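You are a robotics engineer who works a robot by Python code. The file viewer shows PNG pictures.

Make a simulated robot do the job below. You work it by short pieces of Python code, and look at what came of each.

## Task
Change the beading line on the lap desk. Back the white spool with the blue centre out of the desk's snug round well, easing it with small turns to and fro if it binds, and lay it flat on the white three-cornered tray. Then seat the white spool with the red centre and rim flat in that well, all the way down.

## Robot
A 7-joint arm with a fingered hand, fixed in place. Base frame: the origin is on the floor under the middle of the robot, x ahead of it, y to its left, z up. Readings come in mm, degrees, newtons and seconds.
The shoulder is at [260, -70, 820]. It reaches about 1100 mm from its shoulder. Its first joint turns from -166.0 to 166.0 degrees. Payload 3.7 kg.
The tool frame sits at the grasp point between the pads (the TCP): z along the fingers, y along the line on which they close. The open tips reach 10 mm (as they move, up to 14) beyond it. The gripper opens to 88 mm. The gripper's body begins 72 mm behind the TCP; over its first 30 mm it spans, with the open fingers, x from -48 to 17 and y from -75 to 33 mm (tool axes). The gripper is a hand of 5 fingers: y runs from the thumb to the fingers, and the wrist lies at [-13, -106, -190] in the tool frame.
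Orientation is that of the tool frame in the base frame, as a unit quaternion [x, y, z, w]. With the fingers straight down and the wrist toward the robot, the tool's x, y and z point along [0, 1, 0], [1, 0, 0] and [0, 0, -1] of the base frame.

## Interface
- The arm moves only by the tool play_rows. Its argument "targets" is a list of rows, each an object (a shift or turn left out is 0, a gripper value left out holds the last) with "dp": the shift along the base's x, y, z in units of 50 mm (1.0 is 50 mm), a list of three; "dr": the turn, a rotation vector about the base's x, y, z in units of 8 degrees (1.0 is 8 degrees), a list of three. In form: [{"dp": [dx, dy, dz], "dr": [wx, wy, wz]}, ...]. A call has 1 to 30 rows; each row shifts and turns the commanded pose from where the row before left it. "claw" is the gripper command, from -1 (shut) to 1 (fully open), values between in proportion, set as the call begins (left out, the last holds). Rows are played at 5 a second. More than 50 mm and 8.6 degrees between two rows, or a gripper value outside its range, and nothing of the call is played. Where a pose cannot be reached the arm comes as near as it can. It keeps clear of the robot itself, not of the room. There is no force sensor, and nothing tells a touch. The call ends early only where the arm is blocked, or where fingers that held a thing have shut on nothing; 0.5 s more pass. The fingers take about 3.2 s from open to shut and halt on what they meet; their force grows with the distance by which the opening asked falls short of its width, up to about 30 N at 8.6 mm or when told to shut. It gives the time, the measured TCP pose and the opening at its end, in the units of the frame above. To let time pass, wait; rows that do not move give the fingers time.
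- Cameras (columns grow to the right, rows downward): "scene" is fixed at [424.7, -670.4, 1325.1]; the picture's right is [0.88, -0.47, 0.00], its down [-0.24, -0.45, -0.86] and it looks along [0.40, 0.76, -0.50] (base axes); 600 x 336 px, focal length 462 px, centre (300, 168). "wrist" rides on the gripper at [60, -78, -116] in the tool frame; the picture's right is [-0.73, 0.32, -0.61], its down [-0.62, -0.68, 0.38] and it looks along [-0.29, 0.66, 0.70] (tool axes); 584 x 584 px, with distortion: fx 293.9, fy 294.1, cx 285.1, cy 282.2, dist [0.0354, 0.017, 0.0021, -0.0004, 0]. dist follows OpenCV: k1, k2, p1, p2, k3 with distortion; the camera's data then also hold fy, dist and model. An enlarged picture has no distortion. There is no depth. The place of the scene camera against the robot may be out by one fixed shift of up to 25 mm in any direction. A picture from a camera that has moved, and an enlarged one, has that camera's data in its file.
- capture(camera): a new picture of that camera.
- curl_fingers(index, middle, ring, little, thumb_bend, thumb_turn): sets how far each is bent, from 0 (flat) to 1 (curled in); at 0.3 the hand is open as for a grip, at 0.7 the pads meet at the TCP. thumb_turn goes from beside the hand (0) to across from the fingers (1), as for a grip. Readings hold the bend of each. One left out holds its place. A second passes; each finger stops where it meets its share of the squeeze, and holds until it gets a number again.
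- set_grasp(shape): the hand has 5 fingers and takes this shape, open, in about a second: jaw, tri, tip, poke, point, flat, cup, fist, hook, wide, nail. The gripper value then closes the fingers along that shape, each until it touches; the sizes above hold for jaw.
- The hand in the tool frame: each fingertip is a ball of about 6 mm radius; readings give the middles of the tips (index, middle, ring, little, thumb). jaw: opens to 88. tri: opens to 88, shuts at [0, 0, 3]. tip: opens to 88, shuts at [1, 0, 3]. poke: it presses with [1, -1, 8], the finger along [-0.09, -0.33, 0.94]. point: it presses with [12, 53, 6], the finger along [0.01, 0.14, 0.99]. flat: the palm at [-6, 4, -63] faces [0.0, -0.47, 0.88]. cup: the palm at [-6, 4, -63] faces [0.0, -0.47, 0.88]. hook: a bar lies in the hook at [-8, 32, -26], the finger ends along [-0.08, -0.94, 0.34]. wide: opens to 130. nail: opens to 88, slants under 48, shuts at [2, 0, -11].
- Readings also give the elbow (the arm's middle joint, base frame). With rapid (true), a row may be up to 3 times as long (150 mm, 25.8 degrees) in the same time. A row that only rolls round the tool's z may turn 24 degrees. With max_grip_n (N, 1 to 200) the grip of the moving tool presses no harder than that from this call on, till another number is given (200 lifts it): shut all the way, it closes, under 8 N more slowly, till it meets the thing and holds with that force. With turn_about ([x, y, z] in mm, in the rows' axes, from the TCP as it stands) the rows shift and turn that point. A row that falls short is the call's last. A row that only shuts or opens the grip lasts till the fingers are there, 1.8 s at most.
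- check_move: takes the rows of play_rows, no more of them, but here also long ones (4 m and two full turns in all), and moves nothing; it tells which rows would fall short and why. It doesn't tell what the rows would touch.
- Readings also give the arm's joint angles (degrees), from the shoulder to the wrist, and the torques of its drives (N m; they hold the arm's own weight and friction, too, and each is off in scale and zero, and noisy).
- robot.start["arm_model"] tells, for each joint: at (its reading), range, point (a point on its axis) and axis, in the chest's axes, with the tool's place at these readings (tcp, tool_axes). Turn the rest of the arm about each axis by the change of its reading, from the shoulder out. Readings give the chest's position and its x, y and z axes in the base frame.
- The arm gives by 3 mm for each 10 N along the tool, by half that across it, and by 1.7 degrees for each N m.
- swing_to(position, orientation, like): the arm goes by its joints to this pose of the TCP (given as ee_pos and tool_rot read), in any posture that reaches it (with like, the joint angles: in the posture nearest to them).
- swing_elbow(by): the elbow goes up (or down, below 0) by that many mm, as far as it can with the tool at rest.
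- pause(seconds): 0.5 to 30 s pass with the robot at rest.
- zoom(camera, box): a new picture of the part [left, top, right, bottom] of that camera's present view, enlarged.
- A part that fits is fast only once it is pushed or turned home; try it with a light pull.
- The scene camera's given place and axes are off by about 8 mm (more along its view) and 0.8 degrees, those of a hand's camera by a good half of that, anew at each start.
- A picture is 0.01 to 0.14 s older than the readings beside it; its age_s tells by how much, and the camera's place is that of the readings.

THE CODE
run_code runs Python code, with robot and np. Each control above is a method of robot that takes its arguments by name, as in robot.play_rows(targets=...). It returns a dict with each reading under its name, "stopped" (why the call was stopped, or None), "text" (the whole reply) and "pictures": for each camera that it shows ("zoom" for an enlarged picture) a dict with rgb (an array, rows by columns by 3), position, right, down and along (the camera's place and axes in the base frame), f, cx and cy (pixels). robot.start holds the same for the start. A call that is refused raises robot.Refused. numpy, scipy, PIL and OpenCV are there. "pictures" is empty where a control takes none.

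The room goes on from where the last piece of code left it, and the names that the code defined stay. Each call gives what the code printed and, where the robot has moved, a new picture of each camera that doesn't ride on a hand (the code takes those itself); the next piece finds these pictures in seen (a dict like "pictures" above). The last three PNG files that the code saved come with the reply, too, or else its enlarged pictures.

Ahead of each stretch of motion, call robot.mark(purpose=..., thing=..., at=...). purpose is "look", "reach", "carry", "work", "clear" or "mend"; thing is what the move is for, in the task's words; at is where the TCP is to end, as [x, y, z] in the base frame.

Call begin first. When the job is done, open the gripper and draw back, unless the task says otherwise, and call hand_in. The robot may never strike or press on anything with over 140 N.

Request:
begin()

```text
The code runs in /workdir/runs/start0.
time: 0.0
ee_pos: [543.3, -86.8, 1034.2]
tool_rot: [0.707, 0.707, 0.0, 0.0]
gripper_width: 87.7
shape: jaw
bend: [0.3, 0.3, 0.3, 0.3, 0.3, 0.97]
fingertips: [[4.8, 49.1, 2.3], [-8.6, 50.2, 3.3], [-23.5, 50.5, -0.1], [-35.5, 48.2, -16.0], [-0.4, -49.6, 1.0]]
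joint angles: [-0.8, -35.8, -4.7, 131.2, -0.5, 47.5, -3.7]
joint torques: [0.22, 7.49, -1.07, -10.82, 0.06, -0.56, -0.15]
elbow: [21.9, -76.8, 1224.1]
chest position: [261.7, 0.6, 819.2]
chest axes: [[1.0, -0.0002, -0.0006], [0.0002, 1.0, 0.0004], [0.0006, -0.0004, 1.0]]
at 0 s; pictures: scene
```

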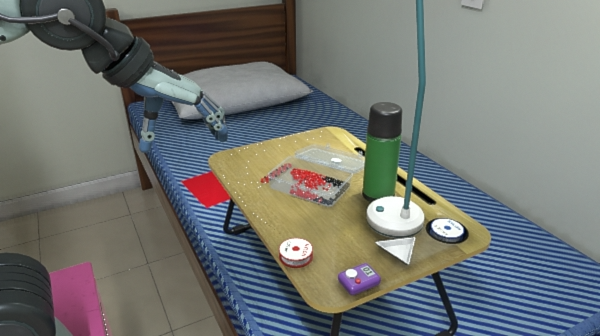

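```python
print(robot.start.keys())
print(robot.start['arm_model'])
from PIL import Image
def save(p,name): Image.fromarray(np.asarray(p['rgb']).astype(np.uint8)).save(name)
p=robot.start['pictures']['scene']
print({k:v for k,v in p.items() if k!='rgb'})
z1=robot.zoom(camera='scene',box=[400,195,500,265]);save(z1['pictures']['zoom'],'z1.png')
z2=robot.zoom(camera='scene',box=[260,220,340,280]);save(z2['pictures']['zoom'],'z2.png')
w=robot.capture(camera='wrist');save(w['pictures']['wrist'],'w0.png')
for z in (z1,z2): print({k:v for k,v in z['pictures']['zoom'].items() if k!='rgb'}, z['pictures']['zoom']['rgb'].shape)
print({k:v for k,v in w['pictures']['wrist'].items() if k!='rgb'})
```

```text
dict_keys(['stopped', 'text', 'time', 'ee_pos', 'tool_rot', 'gripper_width', 'shape', 'bend', 'fingertips', 'joint angles', 'joint torques', 'elbow', 'chest position', 'chest axes', 'pictures', 'arm_model'])
{'at': [-0.82, -35.75, -4.69, 131.24, -0.54, 47.49, -3.65], 'range': [[-164.0, 164.0], [-84.0, 118.0], [-147.0, 147.0], [2.0, 147.0], [-164.0, 164.0], [-115.0, 115.0], [-172.0, 172.0]], 'point': [[-0.4, -69.8, -159.5], [-0.5, -69.7, 0.5], [-82.3, -70.8, 114.0], [-239.3, -76.4, 403.3], [-103.8, -84.8, 432.1], [175.8, -98.1, 405.0], [218.0, -98.2, 349.1]], 'axis': [[0.0006, -0.0004, -1.0], [-0.0144, 0.9999, -0.0004], [-0.5847, -0.0081, 0.8112], [0.052, 0.9975, 0.0474], [0.9942, -0.0472, -0.0964], [0.0511, 0.998, 0.0381], [0.6022, -0.0004, -0.7983]], 'slides': [False, False, False, False, False, False, False], 'tcp': [281.8, -85.6, 215.2], 'tool_axes': [[0.0002, 1.0, -0.0003], [1.0, -0.0002, 0.0005], [0.0005, -0.0003, -1.0]]}
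{'position': array([ 424.7, -670.4, 1325.1]), 'right': array([ 0.8834, -0.4687,  0.    ]), 'down': array([-0.2366, -0.446 , -0.8632]), 'along': array([ 0.4046,  0.7625, -0.5049]), 'f': 461.6, 'cx': 300.0, 'cy': 168.0, 'age_s': 0.072}
{'position': array([ 424.7, -670.4, 1325.1]), 'right': array([ 0.8834, -0.4687,  0.    ]), 'down': array([-0.2366, -0.446 , -0.8632]), 'along': array([ 0.4046,  0.7625, -0.5049]), 'f': 2215.6, 'cx': -420.0, 'cy': -129.6, 'age_s': 0.072} (336, 600, 3)
{'position': array([ 424.7, -670.4, 1325.1]), 'right': array([ 0.8834, -0.4687,  0.    ]), 'down': array([-0.2366, -0.446 , -0.8632]), 'along': array([ 0.4046,  0.7625, -0.5049]), 'f': 2584.8, 'cx': 300.0, 'cy': -291.2, 'age_s': 0.072} (336, 600, 3)
{'position': array([ 464.7,  -25.8, 1150.5]), 'right': array([ 0.3224, -0.7253,  0.6083]), 'down': array([-0.682 , -0.6236, -0.3821]), 'along': array([ 0.6565, -0.2917, -0.6957]), 'f': 293.9, 'cx': 285.1, 'cy': 282.2, 'fy': 294.1, 'dist': array([ 0.0354,  0.017 ,  0.0021, -0.0004,  0.    ]), 'model': 'radial', 'age_s': 0.049}
at 0 s; pictures: z1.png, z2.png, w0.png
```

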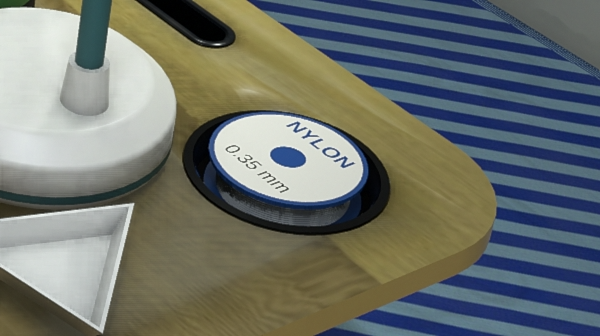

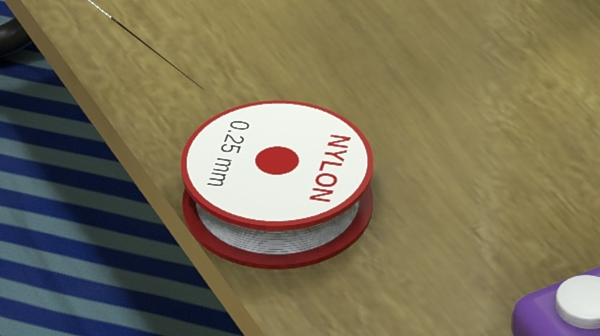

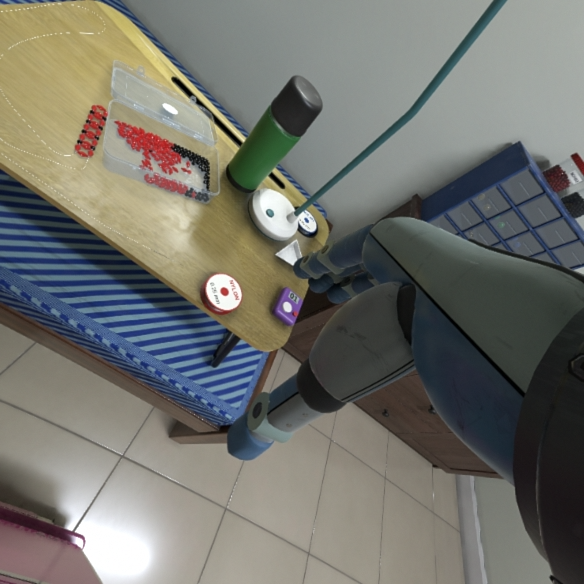

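```python
Z={}
def zm(cam,box,name):
    z=robot.zoom(camera=cam,box=box)['pictures']['zoom']; Z[name]=z; save(z,name+'.png'); return z
Z['z1']=z1['pictures']['zoom'];Z['z2']=z2['pictures']['zoom'];Z['w0']=w['pictures']['wrist'];Z['s0']=p
zm('wrist',[240,175,340,275],'wa')
zm('wrist',[190,240,310,360],'wb')
zm('scene',[330,190,500,300],'sa')
print(Z['wa']['rgb'].shape)
```

```text
(584, 584, 3)
at 0 s; pictures: wa.png, wb.png, sa.png
```

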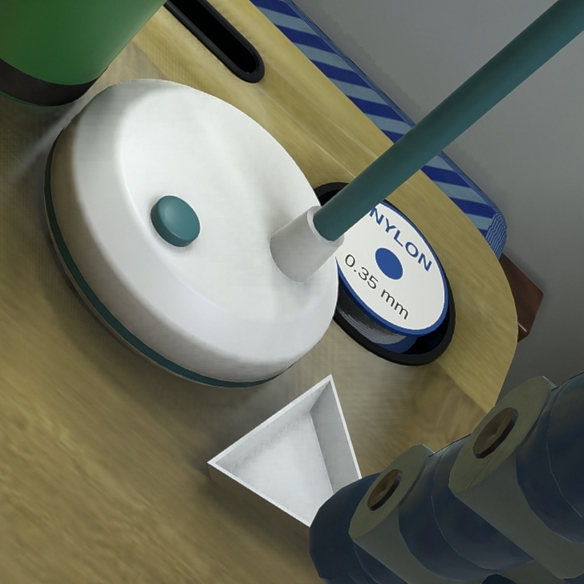

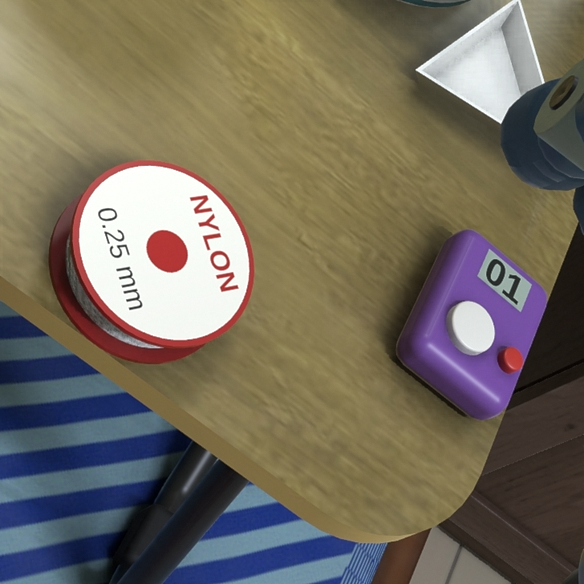

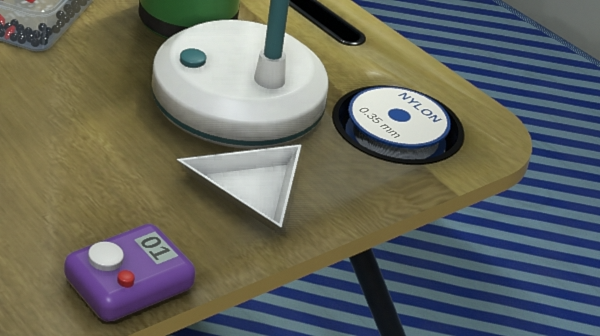

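```python
import cv2
def ray(p,u,v):
    if p.get('dist') is not None and np.any(p['dist']):
        K=np.array([[p['f'],0,p['cx']],[0,p.get('fy',p['f']),p['cy']],[0,0,1]])
        x,y=cv2.undistortPoints(np.array([[[u,v]]],float),K,np.array(p['dist'],float))[0,0]
    else:
        x=(u-p['cx'])/p['f'];y=(v-p['cy'])/p.get('fy',p['f'])
    d=np.array(p['along'])+x*np.array(p['right'])+y*np.array(p['down'])
    return np.array(p['position'],float),d/np.linalg.norm(d)
def tri(obs):
    A=np.zeros((3,3));b=np.zeros(3);R=[ray(Z[n] if isinstance(n,str) else n,u,v) for n,u,v in obs]
    for o,d in R:
        M=np.eye(3)-np.outer(d,d);A+=M;b+=M@o
    X=np.linalg.solve(A,b)
    return X.round(1),[round(float(np.linalg.norm(np.cross(X-o,d))),1) for o,d in R]
def onz(n,u,v,z):
    o,d=ray(Z[n] if isinstance(n,str) else n,u,v);return o+d*(z-o[2])/d[2]
def proj(n,X):
    p=Z[n] if isinstance(n,str) else n
    D=np.array(X,float)-p['position'];z=D@p['along']
    x=D@p['right']/z;y=D@p['down']/z
    if p.get('dist') is not None and np.any(p['dist']):
        k1,k2,p1,p2,k3=p['dist'];r2=x*x+y*y;k=1+k1*r2+k2*r2*r2+k3*r2**3
        x,y=x*k+2*p1*x*y+p2*(r2+2*x*x),y*k+p1*(r2+2*y*y)+2*p2*x*y
    return np.stack([p['cx']+p['f']*x,p['cy']+p.get('fy',p['f'])*y],-1)
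F={'blue':[('z1',288,156),('wa',388.5,263.5)],
'red':[('z2',277,160),('wb',167,251)],
'lampbtn':[('sa',193,56),('wa',178,219)],
'trayA':[('sa',178,159.5),('wa',208,462)],
'trayB':[('sa',301,145),('wa',331,375)],
'cntW':[('sa',106,253),('wb',472,326)],
'cntR':[('sa',126,276),('wb',513,359)],
'stem':[('sa',273,57),('wa',329,227)]}
for k,v in F.items(): print(k,*tri(v))
for k in('wa','wb'):print({a:b for a,b in Z[k].items() if a!='rgb'})
```

```text
blue [1017.5 -168.8  767.9] [0.6, 0.6]
red [719.2 -98.  779.6] [1.1, 1.1]
lampbtn [912.7 -86.1 796.4] [0.9, 0.9]
trayA [ 862.5 -142.6  771.6] [0.8, 0.8]
trayB [ 937.9 -166.9  771.8] [0.6, 0.6]
cntW [ 769.6 -202.1  785.2] [1.0, 1.0]
cntR [ 769.4 -221.9  785.5] [0.8, 0.8]
stem [ 943.  -127.1  812.4] [0.2, 0.2]
{'position': array([ 464.7,  -25.8, 1150.5]), 'right': array([ 0.3224, -0.7253,  0.6083]), 'down': array([-0.682 , -0.6236, -0.3821]), 'along': array([ 0.6565, -0.2917, -0.6957]), 'f': 1718.3, 'cx': 263.3, 'cy': 625.1, 'age_s': 0.049}
{'position': array([ 464.7,  -25.8, 1150.5]), 'right': array([ 0.3224, -0.7253,  0.6083]), 'down': array([-0.682 , -0.6236, -0.3821]), 'along': array([ 0.6565, -0.2917, -0.6957]), 'f': 1435.4, 'cx': 462.4, 'cy': 205.7, 'age_s': 0.049}
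at 0 s; pictures: none, as the robot has not moved
```

```python
a=zm('scene',[420,212,476,248],'sb')
b=zm('wrist',[288,203,324,239],'wc')
im=Image.fromarray(Z['s0']['rgb']).resize((1500,840),Image.LANCZOS);im.save('s0b.png')
Image.fromarray(a['rgb']).resize((1200,672),Image.LANCZOS).save('sb2.png')
Image.fromarray(b['rgb']).resize((876,876),Image.LANCZOS).save('wc2.png')
```

```text
at 0 s; pictures: s0b.png, sb2.png, wc2.png
```

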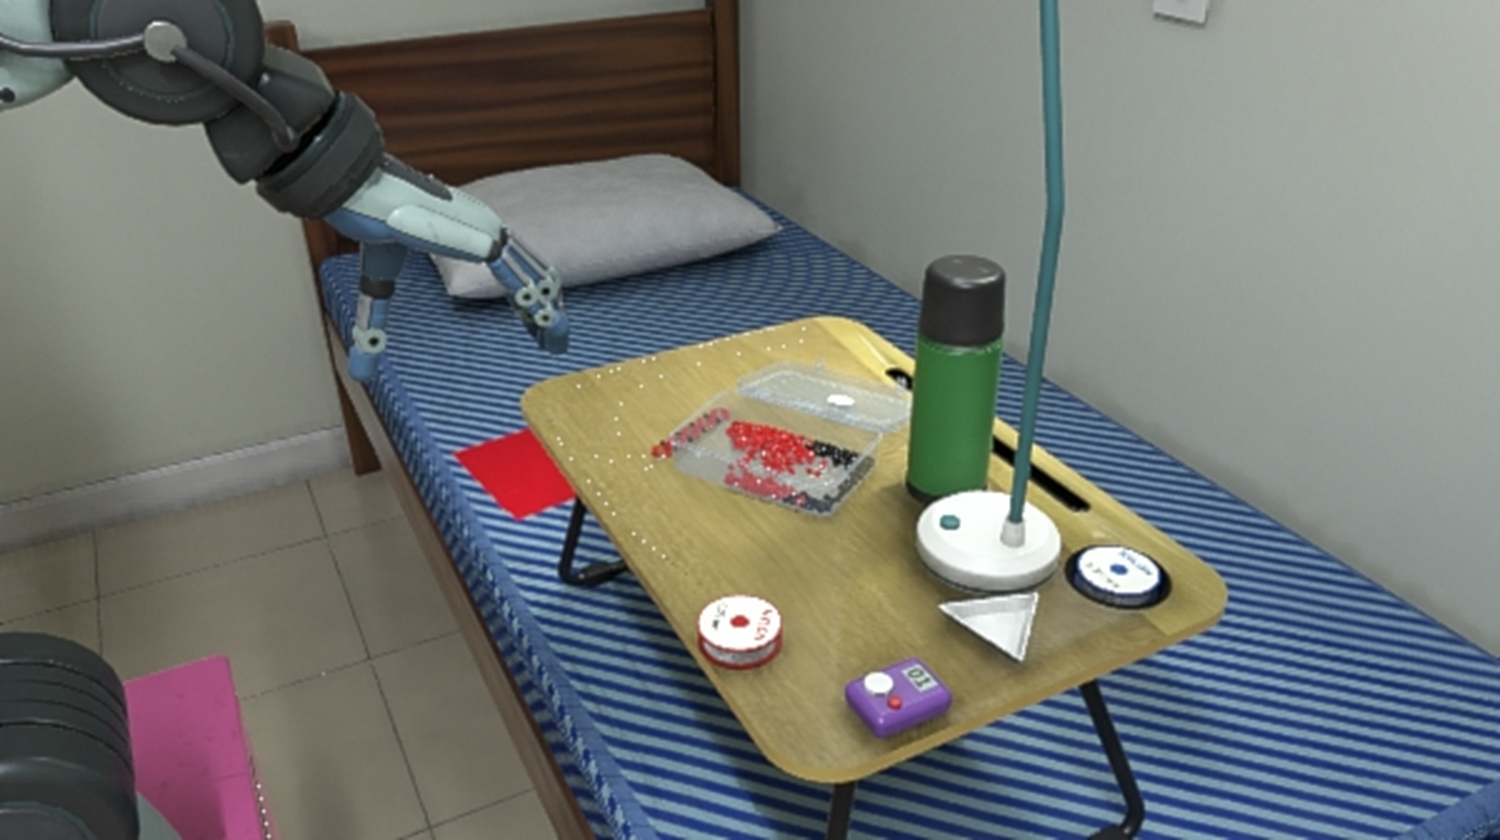

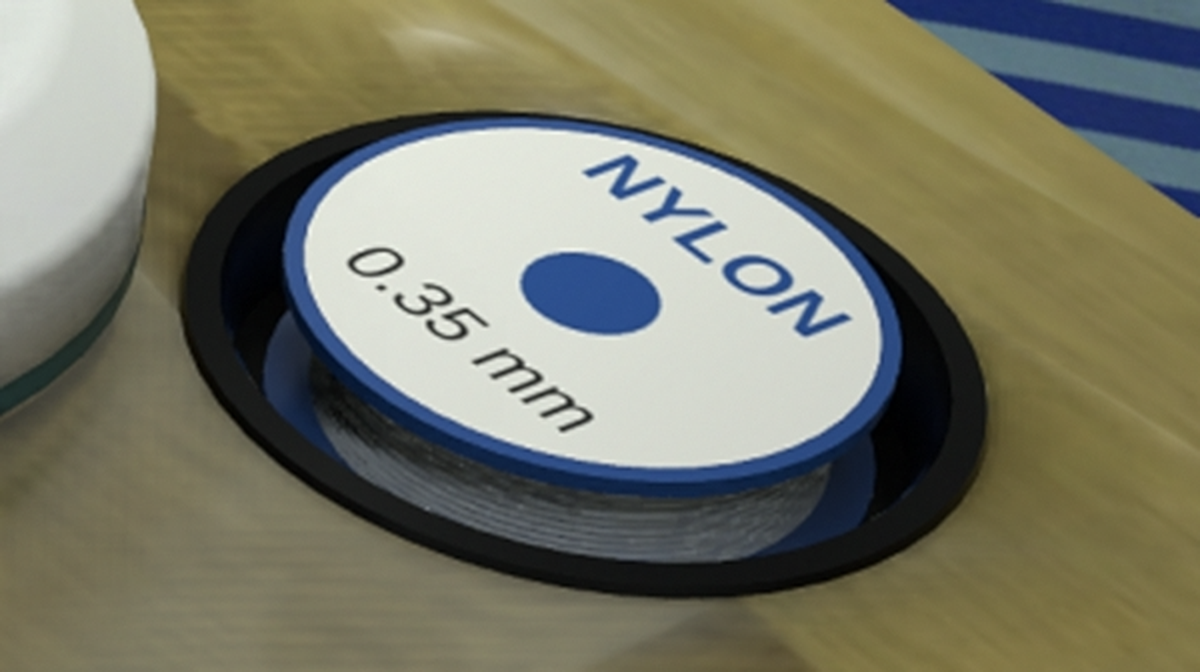

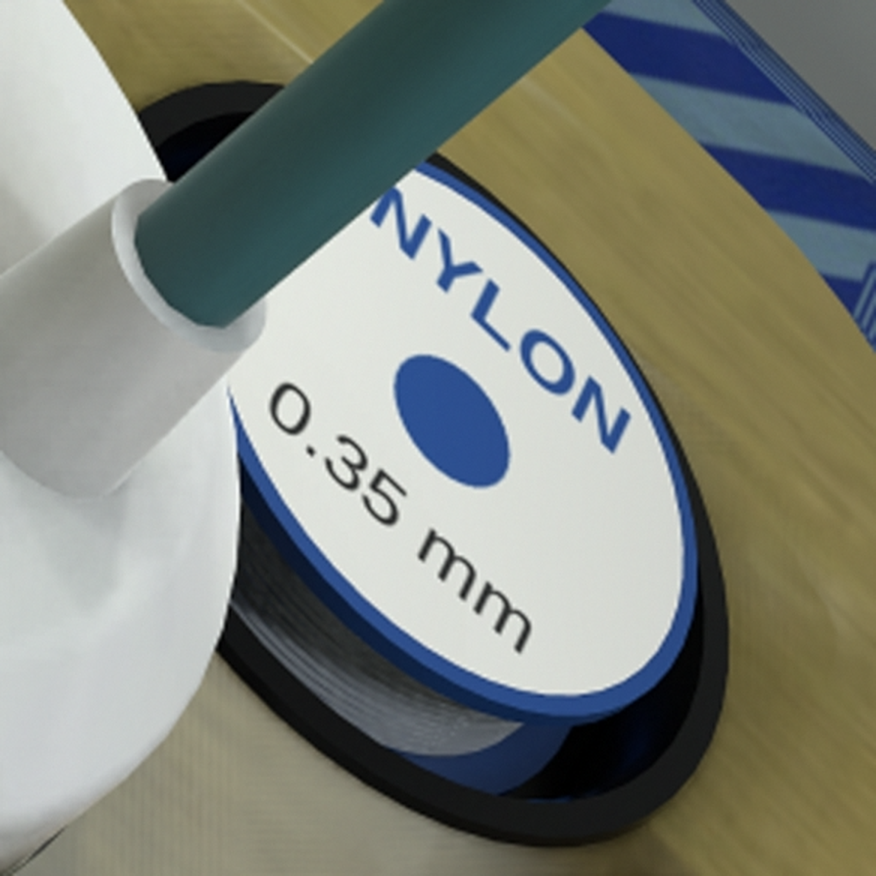

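```python
from scipy.optimize import least_squares
def fitc(n,pts,z,s=1):
    P=np.array([onz(n,(u+.5)/s-.5,(v+.5)/s-.5,z)[:2] for u,v in pts])
    r=least_squares(lambda c:np.linalg.norm(P-c[:2],axis=1)-c[2],[*P.mean(0),30])
    return r.x.round(1),np.abs(r.fun).max().round(2)
print('blue top',fitc('sb',[(283,255),(330,166),(500,118),(700,155),(850,250),(902,350),(850,440),(690,482),(500,450),(350,355)],768,2))
print('blue top w',fitc('wc',[(418,163),(560,260),(660,410),(698,570),(660,680),(560,717),(420,670),(300,545)],768,1.5))
for z in (755,758,761,764):
  print(z,'well outer',fitc('sb',[(183,300),(230,185),(350,122),(480,110),(900,250),(988,400),(930,530),(700,598),(500,568),(300,470)],z,2),
   'w',fitc('wc',[(140,108),(230,81),(728,640),(690,780),(560,846),(400,805),(260,700)],z,1.5))
  print('   inner',fitc('sb',[(220,290),(260,195),(950,395),(900,500),(700,563),(500,533),(300,430)],z,2))
print('red top',fitc('z2',[(181,163),(210,118),(277,100),(345,119),(373,162),(345,207),(277,225),(210,207)],779.6))
print('red top w',fitc('wb',[(72,238),(95,178),(142,160),(215,192),(254,270),(232,325),(180,346),(105,312)],779.6))
for z in (755,758,761,764):
  print(z,'red bot',fitc('z2',[(183,210),(210,250),(277,269),(345,250),(373,210)],z),fitc('wb',[(49,262),(62,310),(100,349),(155,364),(190,356)],z))
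print('trayC',onz('sa',281,227,771.7))
print('stem bend',tri([('s0',422,82),('w0',411,114)]))
print('flask top',tri([('s0',386,107),('w0',307,93)]))
# stem direction at top
for uv in [(419.5,0)]:
  o,d=ray(Z['s0'],*uv)
  for t in np.arange(650,850,20):
    X=o+t*d;print(X.round(),proj('w0',X).round())
```

```text
blue top (array([1017.7, -169. ,   30.8]), np.float64(1.07))
blue top w (array([1016.3, -169. ,   31.4]), np.float64(0.82))
755 well outer (array([1024.7, -163.2,   41.6]), np.float64(0.42)) w (array([1024.8, -171.1,   42. ]), np.float64(0.44))
   inner (array([1025.5, -162.2,   37.5]), np.float64(0.25))
758 well outer (array([1021.6, -165.8,   41.4]), np.float64(0.42)) w (array([1020.5, -170. ,   41.6]), np.float64(0.44))
   inner (array([1022.4, -164.8,   37.3]), np.float64(0.25))
761 well outer (array([1018.4, -168.5,   41.2]), np.float64(0.41)) w (array([1016.3, -168.9,   41.3]), np.float64(0.43))
   inner (array([1019.2, -167.5,   37.1]), np.float64(0.25))
764 well outer (array([1015.3, -171.2,   40.9]), np.float64(0.41)) w (array([1012.1, -167.8,   41. ]), np.float64(0.43))
   inner (array([1016. , -170.2,   36.9]), np.float64(0.25))
red top (array([720.3, -97.5,  30.7]), np.float64(0.27))
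red top w (array([717.5, -97.8,  30.8]), np.float64(0.73))
755 red bot (array([724.1, -90.7,  31.3]), np.float64(0.05)) (array([721.8, -99.4,  31.2]), np.float64(0.3))
758 red bot (array([722.5, -93.8,  31.2]), np.float64(0.05)) (array([719.9, -98.9,  31. ]), np.float64(0.3))
761 red bot (array([721. , -96.8,  31. ]), np.float64(0.05)) (array([717.9, -98.3,  30.8]), np.float64(0.29))
764 red bot (array([719.4, -99.9,  30.8]), np.float64(0.05)) (array([716. , -97.8,  30.5]), np.float64(0.29))
trayC [ 879.87798115 -218.83477425  771.7       ]
stem bend (array([ 940.5, -124.7, 1062.1]), [2.7, 2.7])
flask top (array([970.9,  -2.2, 967.1]), [2.2, 2.2])
[ 852. -194. 1212.] [639.  55.]
[ 865. -179. 1208.] [618.  42.]
[ 878. -164. 1205.] [598.  29.]
[ 891. -150. 1201.] [580.  17.]
[ 904. -135. 1198.] [563.   5.]
[ 917. -120. 1194.] [547.  -7.]
[ 930. -106. 1191.] [532. -18.]
[ 944.  -91. 1188.] [517. -28.]
[ 957.  -76. 1184.] [504. -39.]
[ 970.  -61. 1181.] [491. -49.]
at 0 s; pictures: none, as the robot has not moved
```

```python
from scipy.spatial.transform import Rotation as Rot
for z in (760,763):
  print('lamp base bottom',fitc('sa',[(153,98),(165,122),(200,141),(245,147),(290,141),(318,122)],z),fitc('wa',[(43,185),(55,260),(110,335),(170,375),(230,388),(280,375)],z))
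R0=np.array([[0,1,0],[1,0,0],[0,0,-1.]]).T
def Ry(psi): return Rot.from_euler('z',psi,degrees=True).as_matrix()@R0
cmd={'p':np.array(robot.start['ee_pos'],float),'R':Rot.from_quat(robot.start['tool_rot']).as_matrix()}
def rows_for(poses,start=None):
    p,R=(cmd['p'],cmd['R']) if start is None else start;out=[]
    for q,S in poses:
        out.append({'dp':((np.array(q)-p)/50).tolist(),'dr':(Rot.from_matrix(S@R.T).as_rotvec(degrees=True)/8).tolist()});p,R=np.array(q,float),S
    return out
for psi in (50,60,70):
    r=robot.check_move(targets=rows_for([((800,-220,930),Ry(psi*.7)),((990,-210,860),Ry(psi)),((1017,-169,773),Ry(psi))]))
    print(psi,r['text'])
zm('wrist',[0,0,584,584],'wfull')
zm('scene',[0,0,260,170],'shand')
```

```text
lamp base bottom (array([945.1, -94. ,  55.9]), np.float64(1.68)) (array([944.2, -98.4,  55.9]), np.float64(1.1))
lamp base bottom (array([942.3, -97. ,  55.7]), np.float64(1.67)) (array([940.5, -97.8,  55.5]), np.float64(1.09))
50 every row is in reach
fingertips at the last pose, as now bent (base frame): [[1044.0, -127.0, 771.0], [1055.0, -136.0, 770.0], [1066.0, -145.0, 773.0], [1075.0, -155.0, 789.0], [984.0, -206.0, 772.0]]
60 every row is in reach
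fingertips at the last pose, as now bent (base frame): [[1036.0, -123.0, 771.0], [1049.0, -129.0, 770.0], [1061.0, -136.0, 773.0], [1071.0, -145.0, 789.0], [991.0, -211.0, 772.0]]
70 every row is in reach
fingertips at the last pose, as now bent (base frame): [[1028.0, -120.0, 771.0], [1042.0, -124.0, 770.0], [1055.0, -129.0, 773.0], [1066.0, -135.0, 789.0], [999.0, -215.0, 772.0]]
at 0 s; pictures: scene, wfull.png, shand.png
```

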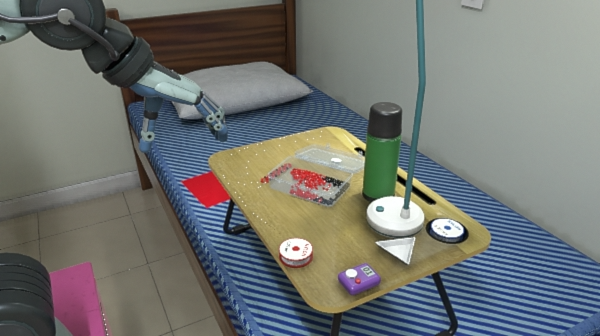

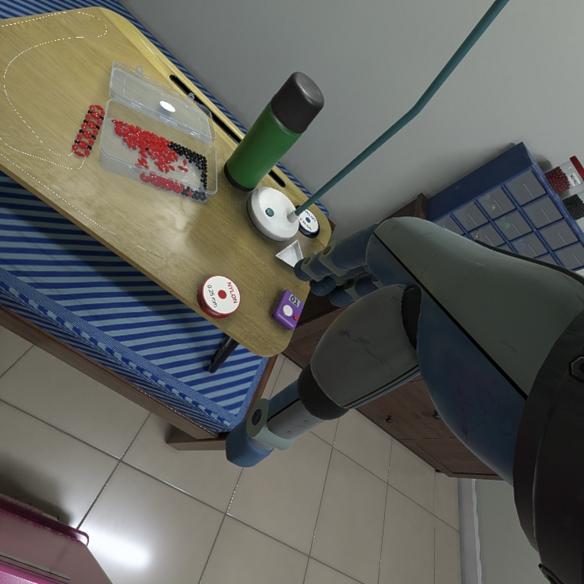

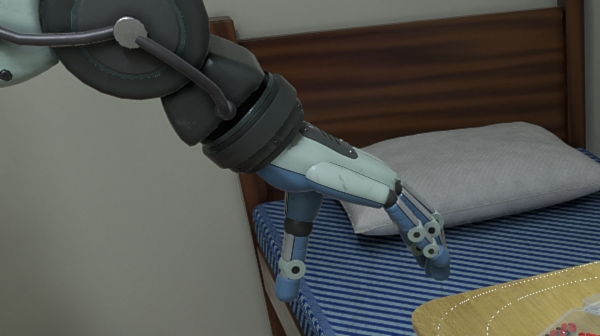

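```python
from scipy.interpolate import PchipInterpolator, CubicSpline
cur=np.array([543.3,-86.8,1034.2,0.0])
def path(wps,v=38,w=6.5,start=None,nmin=2):
    W=np.array([cur if start is None else start]+[list(x) for x in wps],float)
    d=np.diff(W,axis=0);seg=np.maximum(np.linalg.norm(d[:,:3],axis=1)/v,np.abs(d[:,3])/w)
    t=np.r_[0,np.cumsum(seg)]
    f=PchipInterpolator(t,W,axis=0)
    tt=np.linspace(0,t[-1],600);P=f(tt);dd=np.diff(P,axis=0)
    s=np.r_[0,np.cumsum(np.maximum(np.linalg.norm(dd[:,:3],axis=1)/v,np.abs(dd[:,3])/w))]
    n=max(nmin,int(np.ceil(s[-1]+2)))
    wt=np.minimum(1,np.minimum(np.arange(1,n+1),np.arange(n,0,-1))/3.)
    ss=np.cumsum(wt)/wt.sum()*s[-1]
    return f(np.interp(ss,s,tt))
STEM=np.array([942,-126.])
def clear(P):
    out=[]
    for q in P:
        t=Ry(q[3]).T@np.r_[STEM-q[:2],0]
        def box(x0,x1,y0,y1): return np.hypot(max(x0-t[0],0,t[0]-x1),max(y0-t[1],0,t[1]-y1))
        out.append((box(-48,31,-75,62),np.hypot(t[0]-60,t[1]+78),np.hypot(t[0]+13,t[1]+106)))
    return np.array(out).min(0).round()
LOG=[]
def show(r):
    R=Rot.from_quat(r['tool_rot']).as_matrix()
    e=Rot.from_matrix(R@Ry(cur[3]).T).as_rotvec(degrees=True)
    print('t',r['time'],'stopped',r['stopped'],'pos',r['ee_pos'],'cmd',cur.round(1),'roterr',e.round(2),'w',r['gripper_width'])
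    print(' tips',r['fingertips'],'bend',r['bend']);print(' q',r['joint angles'],'tau',r['joint torques'],'elbow',r['elbow'])
def play(P,**kw):
    global cur
    rows=rows_for([(q[:3],Ry(q[3])) for q in P],start=(cur[:3],Ry(cur[3])))
    r=robot.play_rows(targets=rows,**kw);cur=np.array(P[-1],float);LOG.append((cur.copy(),r));show(r);return r
def cap(name,cam='wrist'):
    r=robot.capture(camera=cam);Z[name]=r['pictures'][cam];save(Z[name],name+'.png');return r
P=path([(780,-205,960,30),(965,-222,860,55)])
print(P.round(),clear(P))
robot.mark(purpose='reach',thing='white spool with the blue centre',at=[1017,-169,774])
r=robot.set_grasp(shape='tri');show(r)
r=play(P,claw=0.72)
print(r['pictures'].keys())
cap('w1')
```

```text
[[ 5.530e+02 -9.400e+01  1.032e+03  1.000e+00]
 [ 5.730e+02 -1.080e+02  1.028e+03  4.000e+00]
 [ 6.040e+02 -1.290e+02  1.021e+03  7.000e+00]
 [ 6.350e+02 -1.480e+02  1.012e+03  1.100e+01]
 [ 6.670e+02 -1.660e+02  1.002e+03  1.500e+01]
 [ 6.990e+02 -1.810e+02  9.910e+02  2.000e+01]
 [ 7.330e+02 -1.940e+02  9.780e+02  2.400e+01]
 [ 7.670e+02 -2.030e+02  9.650e+02  2.800e+01]
 [ 8.010e+02 -2.080e+02  9.510e+02  3.300e+01]
 [ 8.350e+02 -2.130e+02  9.350e+02  3.700e+01]
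 [ 8.680e+02 -2.170e+02  9.180e+02  4.200e+01]
 [ 9.010e+02 -2.190e+02  8.990e+02  4.600e+01]
 [ 9.330e+02 -2.210e+02  8.800e+02  5.100e+01]
 [ 9.540e+02 -2.220e+02  8.670e+02  5.400e+01]
 [ 9.650e+02 -2.220e+02  8.600e+02  5.500e+01]] [ 29. 144. 192.]
t 0.9 stopped None pos [543.1, -86.6, 1034.6] cmd [ 543.3  -86.8 1034.2    0. ] roterr [-0.08  0.08  0.  ] w 86.3
 tips [[7.2, 49.4, 2.7], [-7.5, 49.6, 3.0], [-21.0, -6.6, -42.1], [-31.5, -8.3, -46.4], [-0.4, -49.6, 1.0]] bend [0.31, 0.3, 0.92, 0.92, 0.3, 0.97]
 q [-0.8, -35.8, -4.7, 131.2, -0.5, 47.6, -3.6] tau [0.07, 7.3, -1.07, -10.88, 0.05, -0.56, -0.14] elbow [21.9, -76.8, 1224.1]
t 5.0 stopped None pos [963.4, -220.1, 860.6] cmd [ 965. -222.  860.   55.] roterr [-0.11  0.03 -0.17] w 74.4
 tips [[6.6, 43.3, 2.6], [-6.8, 44.6, 2.6], [-20.8, -6.3, -47.0], [-31.1, -7.0, -52.0], [0.3, -44.1, 2.0]] bend [0.36, 0.35, 0.95, 0.96, 0.37, 0.98]
 q [-4.7, 40.7, -42.3, 79.0, 65.6, 77.4, -105.3] tau [0.28, -37.88, -5.74, -8.94, 0.57, 0.27, -0.05] elbow [589.6, -71.5, 1157.9]
dict_keys([])
at 5 s; pictures: scene, w1.png
```

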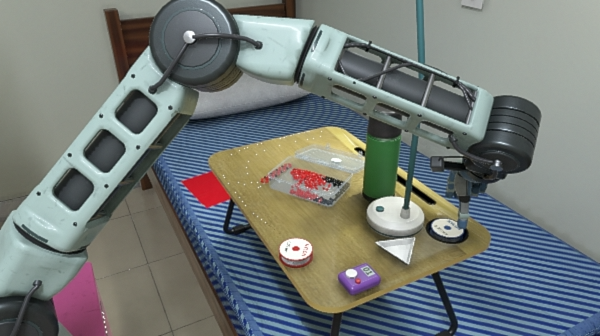

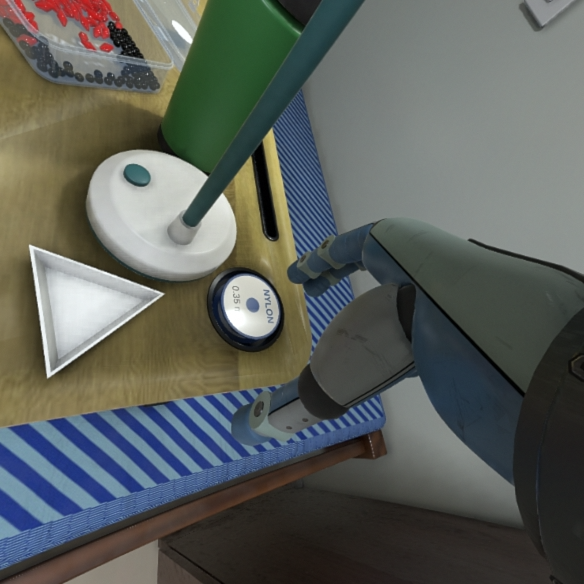

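```python
r=cap('w1');show(r)
print({a:b for a,b in Z['w1'].items() if a!='rgb'})
zm('wrist',[196,260,296,360],'w1a')
zm('wrist',[10,130,270,390],'w1b')
zm('scene',[400,140,520,250],'s1a')
```

```text
Traceback (most recent call last):
  File "code8", line 1, in <module>
    r=cap('w1');show(r)
                ~~~~^^^
  File "code7", line 24, in show
    R=Rot.from_quat(r['tool_rot']).as_matrix()
                    ~^^^^^^^^^^^^
KeyError: 'tool_rot'
at 5 s; pictures: w1.png
```

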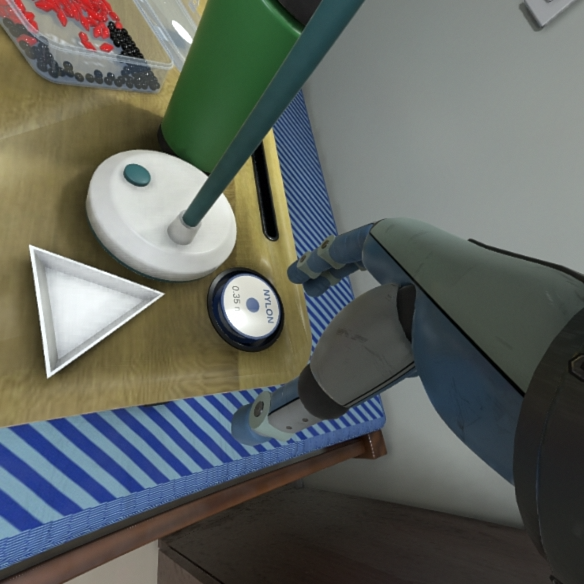

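```python
np.set_printoptions(suppress=True,linewidth=150)
print(r['text'])
print({a:b for a,b in Z['w1'].items() if a!='rgb'})
zm('wrist',[196,260,296,360],'w1a')
zm('wrist',[10,130,270,390],'w1b')
zm('scene',[400,140,520,250],'s1a')
```

```text
taken
{'position': array([ 869.3, -249.8,  978.1]), 'right': array([ 0.7805, -0.1518,  0.6065]), 'down': array([ 0.1181, -0.9169, -0.3813]), 'along': array([ 0.614 ,  0.3692, -0.6977]), 'f': 293.9, 'cx': 285.1, 'cy': 282.2, 'fy': 294.1, 'dist': array([ 0.0354,  0.017 ,  0.0021, -0.0004,  0.    ]), 'model': 'radial', 'age_s': 0.034}
at 5 s; pictures: w1a.png, w1b.png, s1a.png
```

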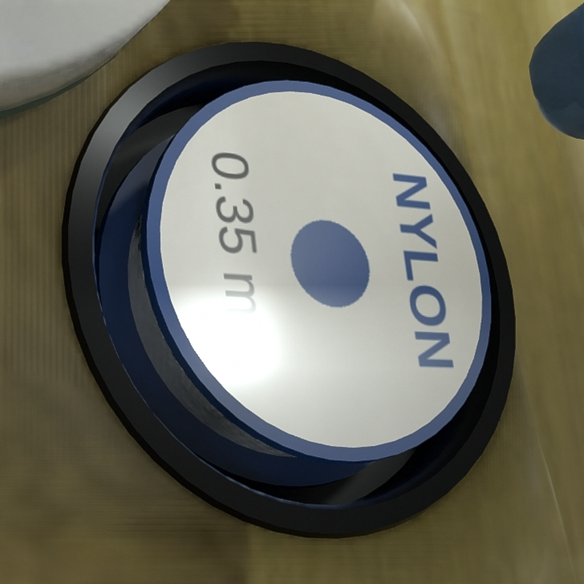

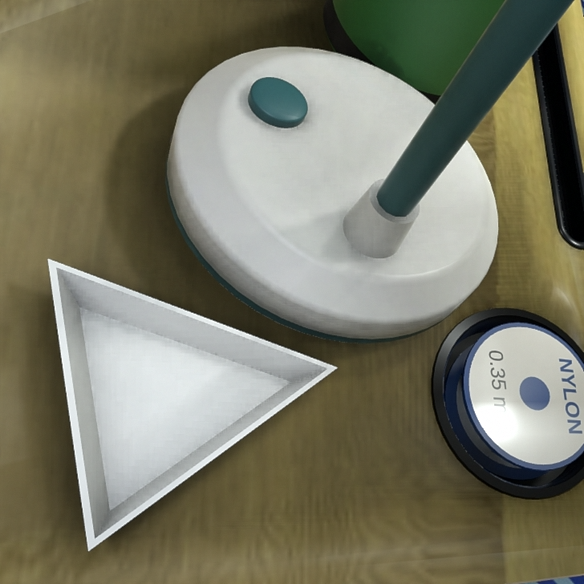

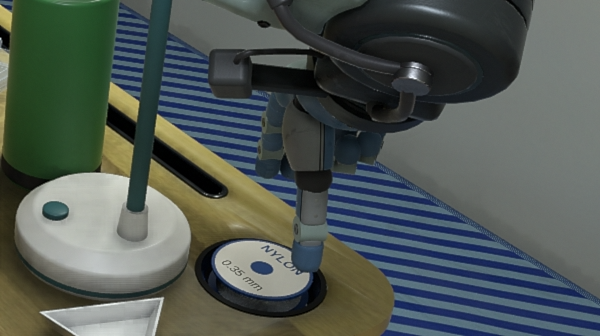

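```python
F['blue'].append(('w1a',330,263.5));F['blue'][0]=('sb',295.3,146.3);F['blue'][1]=('wc',301,280.5)
F['lampbtn'].append(('w1b',278,98));F['trayA'].append(('w1b',48.5,259.5));F['trayB'].append(('w1b',337,367.5))
F['trayC']=[('sa',281,227),('w1b',89,551)]
F['stem'].append(('w1b',394,201))
for k,v in F.items(): print(k,*tri(v))
def overlay(n,pts,rad=6,s=1,name=None):
    im=cv2.resize(np.ascontiguousarray(Z[n]['rgb']),None,fx=s,fy=s,interpolation=cv2.INTER_CUBIC)
    for X in pts:
        uv=proj(n,X);rr=Z[n]['f']*rad/((X-Z[n]['position'])@Z[n]['along'])
        cv2.circle(im,tuple(int(round((a+.5)*s-.5)) for a in uv),int(rr*s),(255,255,0),1)
    Image.fromarray(im).save((name or n+'o')+'.png')
def tips(r): return np.array(r['ee_pos'])+np.array(r['fingertips'])@Rot.from_quat(r['tool_rot']).as_matrix().T
r=LOG[-1][1]
zm('wrist',[190,220,430,460],'w1f');zm('scene',[440,165,490,235],'s1f')
overlay('w1f',tips(r),s=1.5);overlay('s1f',tips(r),s=2);overlay('shand',tips(robot.start),s=2)
```

```text
blue [1013.8 -168.4  769.2] [3.0, 0.6, 3.3]
red [719.2 -98.  779.6] [1.1, 1.1]
lampbtn [909.6 -86.8 798.4] [2.4, 1.0, 1.8]
trayA [ 860.5 -142.7  773.3] [1.8, 0.8, 1.3]
trayB [ 935.1 -166.6  773.5] [2.4, 0.4, 2.1]
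cntW [ 769.6 -202.1  785.2] [1.0, 1.0]
cntR [ 769.4 -221.9  785.5] [0.8, 0.8]
stem [ 939.6 -127.2  814.3] [2.4, 1.1, 2.2]
trayC [ 877.  -219.5  774.1] [1.6, 1.6]
at 5 s; pictures: w1fo.png, s1fo.png, shando.png
```

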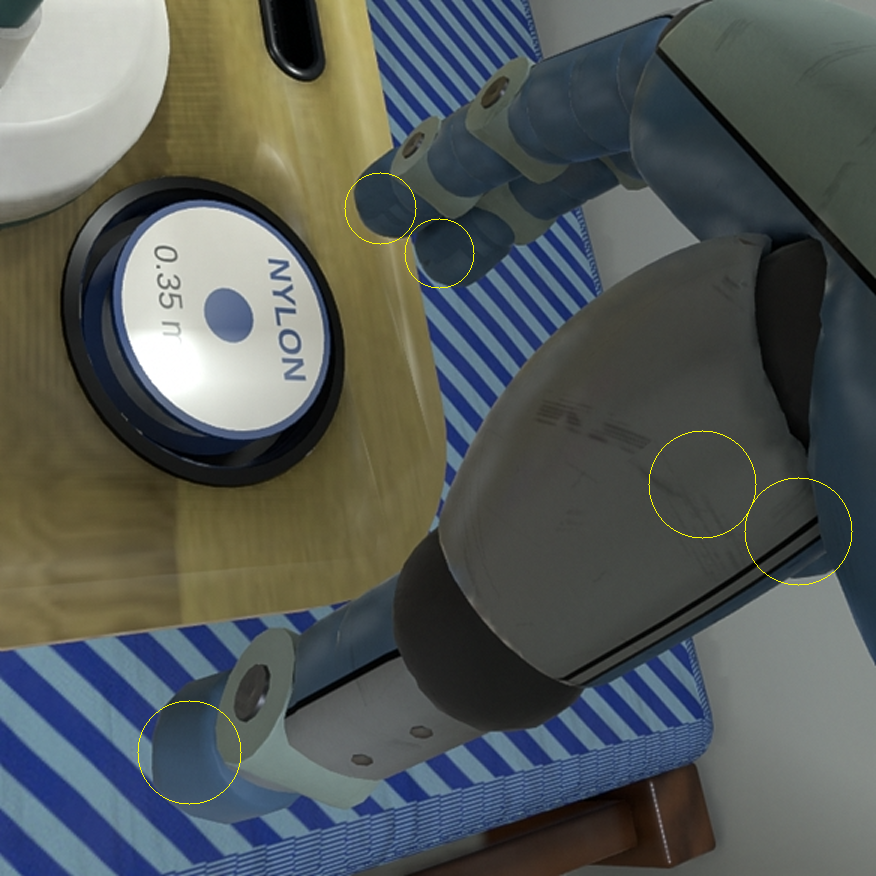

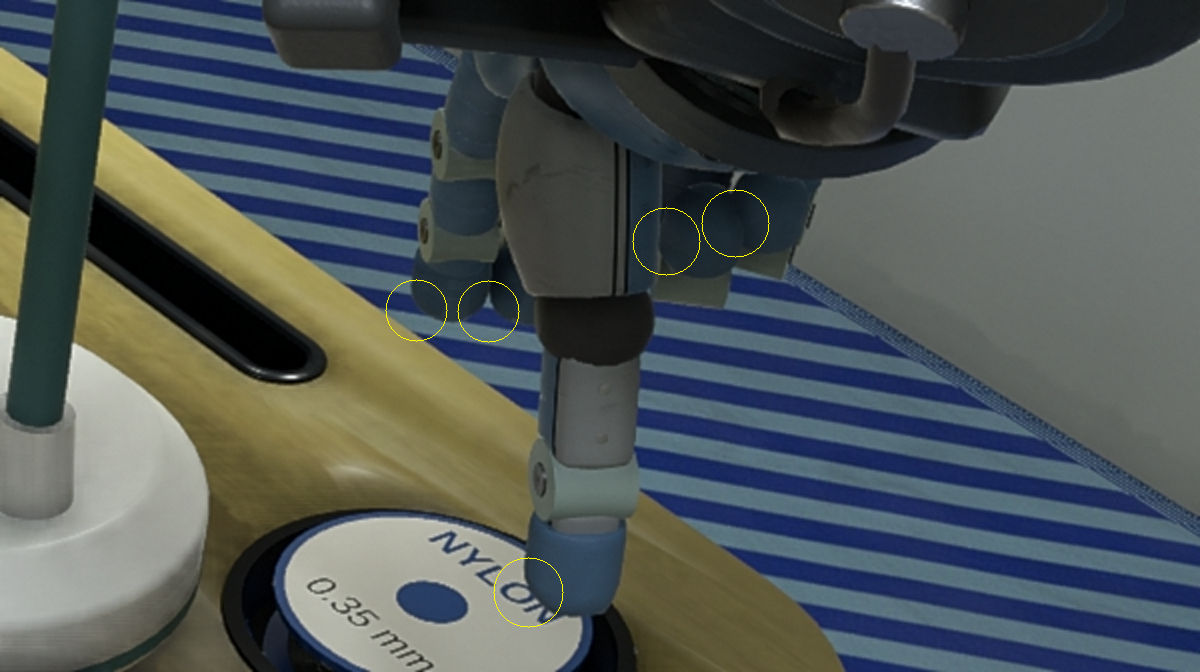

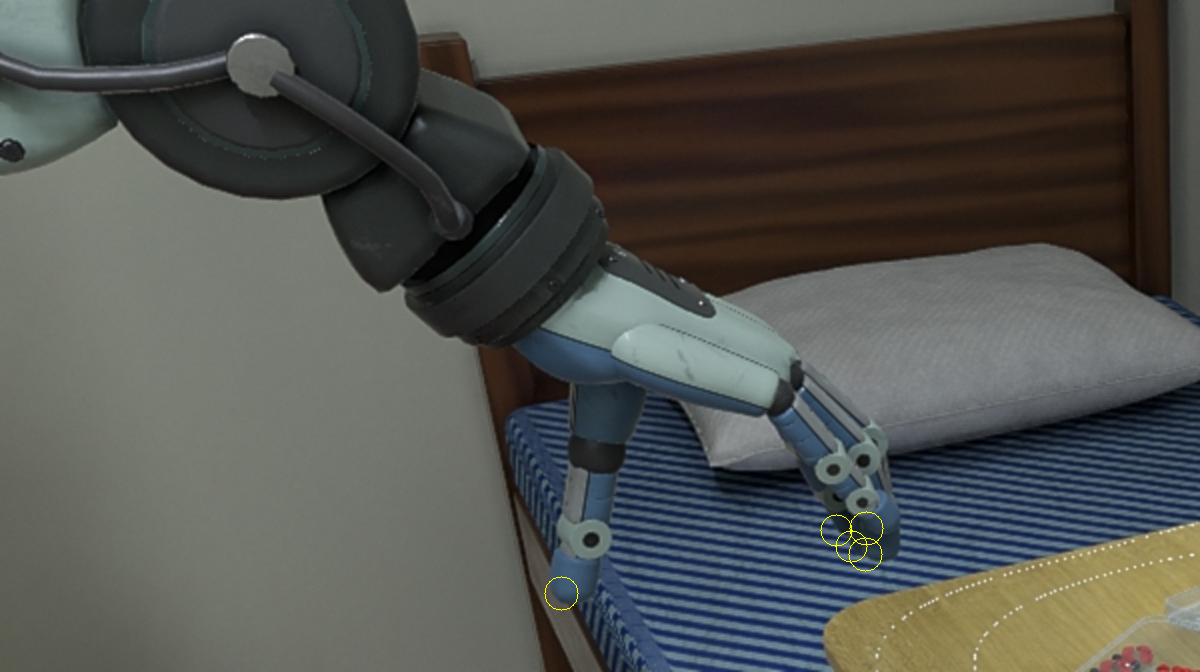

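```python
SC=np.array([424.7,-670.4,1325.1])
def corr(p,x):
    q=dict(p);is_s=np.linalg.norm(np.array(p['position'])-SC)<1
    e=x[0:6] if is_s else x[6:12]
    M=np.array([p['right'],p['down'],p['along']]).T
    q['position']=np.array(p['position'])+M@e[:3]
    M2=M@Rot.from_rotvec(e[3:],degrees=True).as_matrix()
    q['right'],q['down'],q['along']=M2.T
    return q
T1=tips(LOG[0][1]);T0=tips(robot.start)
KN=[('w1f',388/1.5,203/1.5,T1[0],1),('w1f',447/1.5,251/1.5,T1[1],1),('w1f',203/1.5,755/1.5,T1[4],1.2),
    ('s1f',226,145.5,T1[0],1.2),('s1f',261.5,146.5,T1[1],1.2),('s1f',288.5,290,T1[4],1.2),('shand',285,295,T0[4],1.5)]
def rres(p,u,v,X):
    o,d=ray(p,u,v);e=(X-o)-d*((X-o)@d);return [e@p['right'],e@p['down']]
def BA(verbose=True):
    keys=list(F);x0=np.r_[np.zeros(12),np.concatenate([tri(F[k])[0] for k in keys])]
    def fun(x):
        r=list(x[:3]/12)+list(x[3:6]/.7)+list(x[6:9]/3.5)+list(x[9:12]/.4)
        C={}
        def g(n):
            if n not in C:C[n]=corr(Z[n],x)
            return C[n]
        for i,k in enumerate(keys):
            for n,u,v in F[k]: r+=[a/.6 for a in rres(g(n),u,v,x[12+3*i:15+3*i])]
        for n,u,v,X,s in KN: r+=[a/s for a in rres(g(n),u,v,X)]
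        return np.array(r)
    s=least_squares(fun,x0);sd=np.sqrt(np.diag(np.linalg.inv(s.jac.T@s.jac)))
    if verbose:
        print('cam',s.x[:12].round(2),'rms',np.sqrt(np.mean(s.fun**2)).round(2),'max',np.abs(s.fun).max().round(2))
        for i,k in enumerate(keys):print(k,s.x[12+3*i:15+3*i].round(1),sd[12+3*i:15+3*i].round(1))
    return s.x[:12],{k:s.x[12+3*i:15+3*i] for i,k in enumerate(keys)}
CX,PT=BA()
def C(n): return corr(Z[n],CX)
zt=PT['blue'][2]
print('top',fitc(C('w1a'),[(147,225),(180,130),(290,80),(400,122),(480,245),(490,310),(450,415),(350,460),(250,425),(170,325)],zt))
for dz in (5,7,9,11):
  print(dz,'well outer',fitc(C('w1a'),[(68,235),(110,105),(250,42),(380,82),(505,270),(515,340),(460,480),(335,533),(200,487),(100,370)],zt-dz),
     fitc(C('sb'),[(186,300),(230,185),(350,122),(480,110),(900,250),(988,400),(930,523),(700,590),(500,560),(300,462)],zt-dz,2))
for dz in (16,18,20,22):
  print(dz,'low flange',fitc(C('w1a'),[(99,270),(112,195),(150,150),(125,365),(200,452),(290,485),(350,475)],zt-dz))
```

```text
cam [-1.18  1.4   2.47 -0.05 -0.29  0.2  -0.52 -0.74  0.03 -0.28 -0.4   0.12] rms 0.41 max 1.45
blue [1010.3 -166.3  765.6] [1.4 1.1 1.9]
red [714.7 -95.6 778.5] [1.  1.1 1.5]
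lampbtn [906.7 -84.1 794.9] [1.  1.  1.5]
trayA [ 857.1 -140.1  769.8] [1.  1.  1.5]
trayB [ 932.2 -164.3  769.7] [1.1 1.  1.7]
cntW [ 765.  -199.3  783.4] [1.1 1.1 1.5]
cntR [ 764.8 -219.1  783.6] [1.2 1.2 1.5]
stem [ 936.8 -124.7  810.7] [1.1 1.  1.5]
trayC [ 873.6 -217.3  770.1] [1.2 1.1 1.6]
top (array([1009.9, -166. ,   30.6]), np.float64(0.32))
5 well outer (array([1009.2, -166.4,   39.9]), np.float64(0.55)) (array([1009.8, -167.4,   40.4]), np.float64(0.46))
7 well outer (array([1010.5, -165.7,   40.3]), np.float64(0.56)) (array([1011.9, -165.6,   40.5]), np.float64(0.47))
9 well outer (array([1011.8, -164.9,   40.7]), np.float64(0.57)) (array([1014. , -163.8,   40.7]), np.float64(0.47))
11 well outer (array([1013.1, -164.2,   41. ]), np.float64(0.57)) (array([1016. , -162.1,   40.8]), np.float64(0.47))
16 low flange (array([1010.5, -165.6,   31.2]), np.float64(0.41))
18 low flange (array([1011.8, -164.9,   31.4]), np.float64(0.41))
20 low flange (array([1013. , -164.2,   31.7]), np.float64(0.41))
22 low flange (array([1014.2, -163.5,   32. ]), np.float64(0.42))
at 5 s; pictures: none, as the robot has not moved
```

```python
P=path([(1003,-178,820,55),(1010.2,-166.2,786,55)],v=30)
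print(P.round(),clear(P))
robot.mark(purpose='reach',thing='white spool with the blue centre',at=[1010,-166,769])
r=play(P,claw=0.62)
cap('w2')
zm('wrist',[170,215,410,455],'w2f');zm('scene',[410,185,490,250],'s2f')
overlay('w2f',tips(r),s=1.5);overlay('s2f',[],s=2)
```

```text
[[ 971. -216.  857.   55.]
 [ 982. -204.  849.   55.]
 [ 996. -187.  833.   55.]
 [1006. -174.  812.   55.]
 [1009. -168.  795.   55.]
 [1010. -166.  786.   55.]] [ 44.  74. 136.]
t 6.6 stopped None pos [1011.2, -166.1, 785.5] cmd [1010.2 -166.2  786.    55. ] roterr [-0.11  0.03 -0.17] w 72.8
 tips [[7.0, 40.8, 2.5], [-7.1, 42.7, 3.3], [-21.3, -6.2, -45.9], [-29.4, -7.1, -50.9], [0.3, -41.3, 2.5]] bend [0.38, 0.38, 0.95, 0.96, 0.36, 0.98]
 q [-7.2, 47.3, -39.1, 77.3, 69.9, 70.9, -105.0] tau [0.24, -41.95, -5.69, -8.82, 0.71, 0.13, -0.21] elbow [623.2, -48.8, 1113.3]
at 7 s; pictures: scene, s2f.png, w2fo.png, s2fo.png
```

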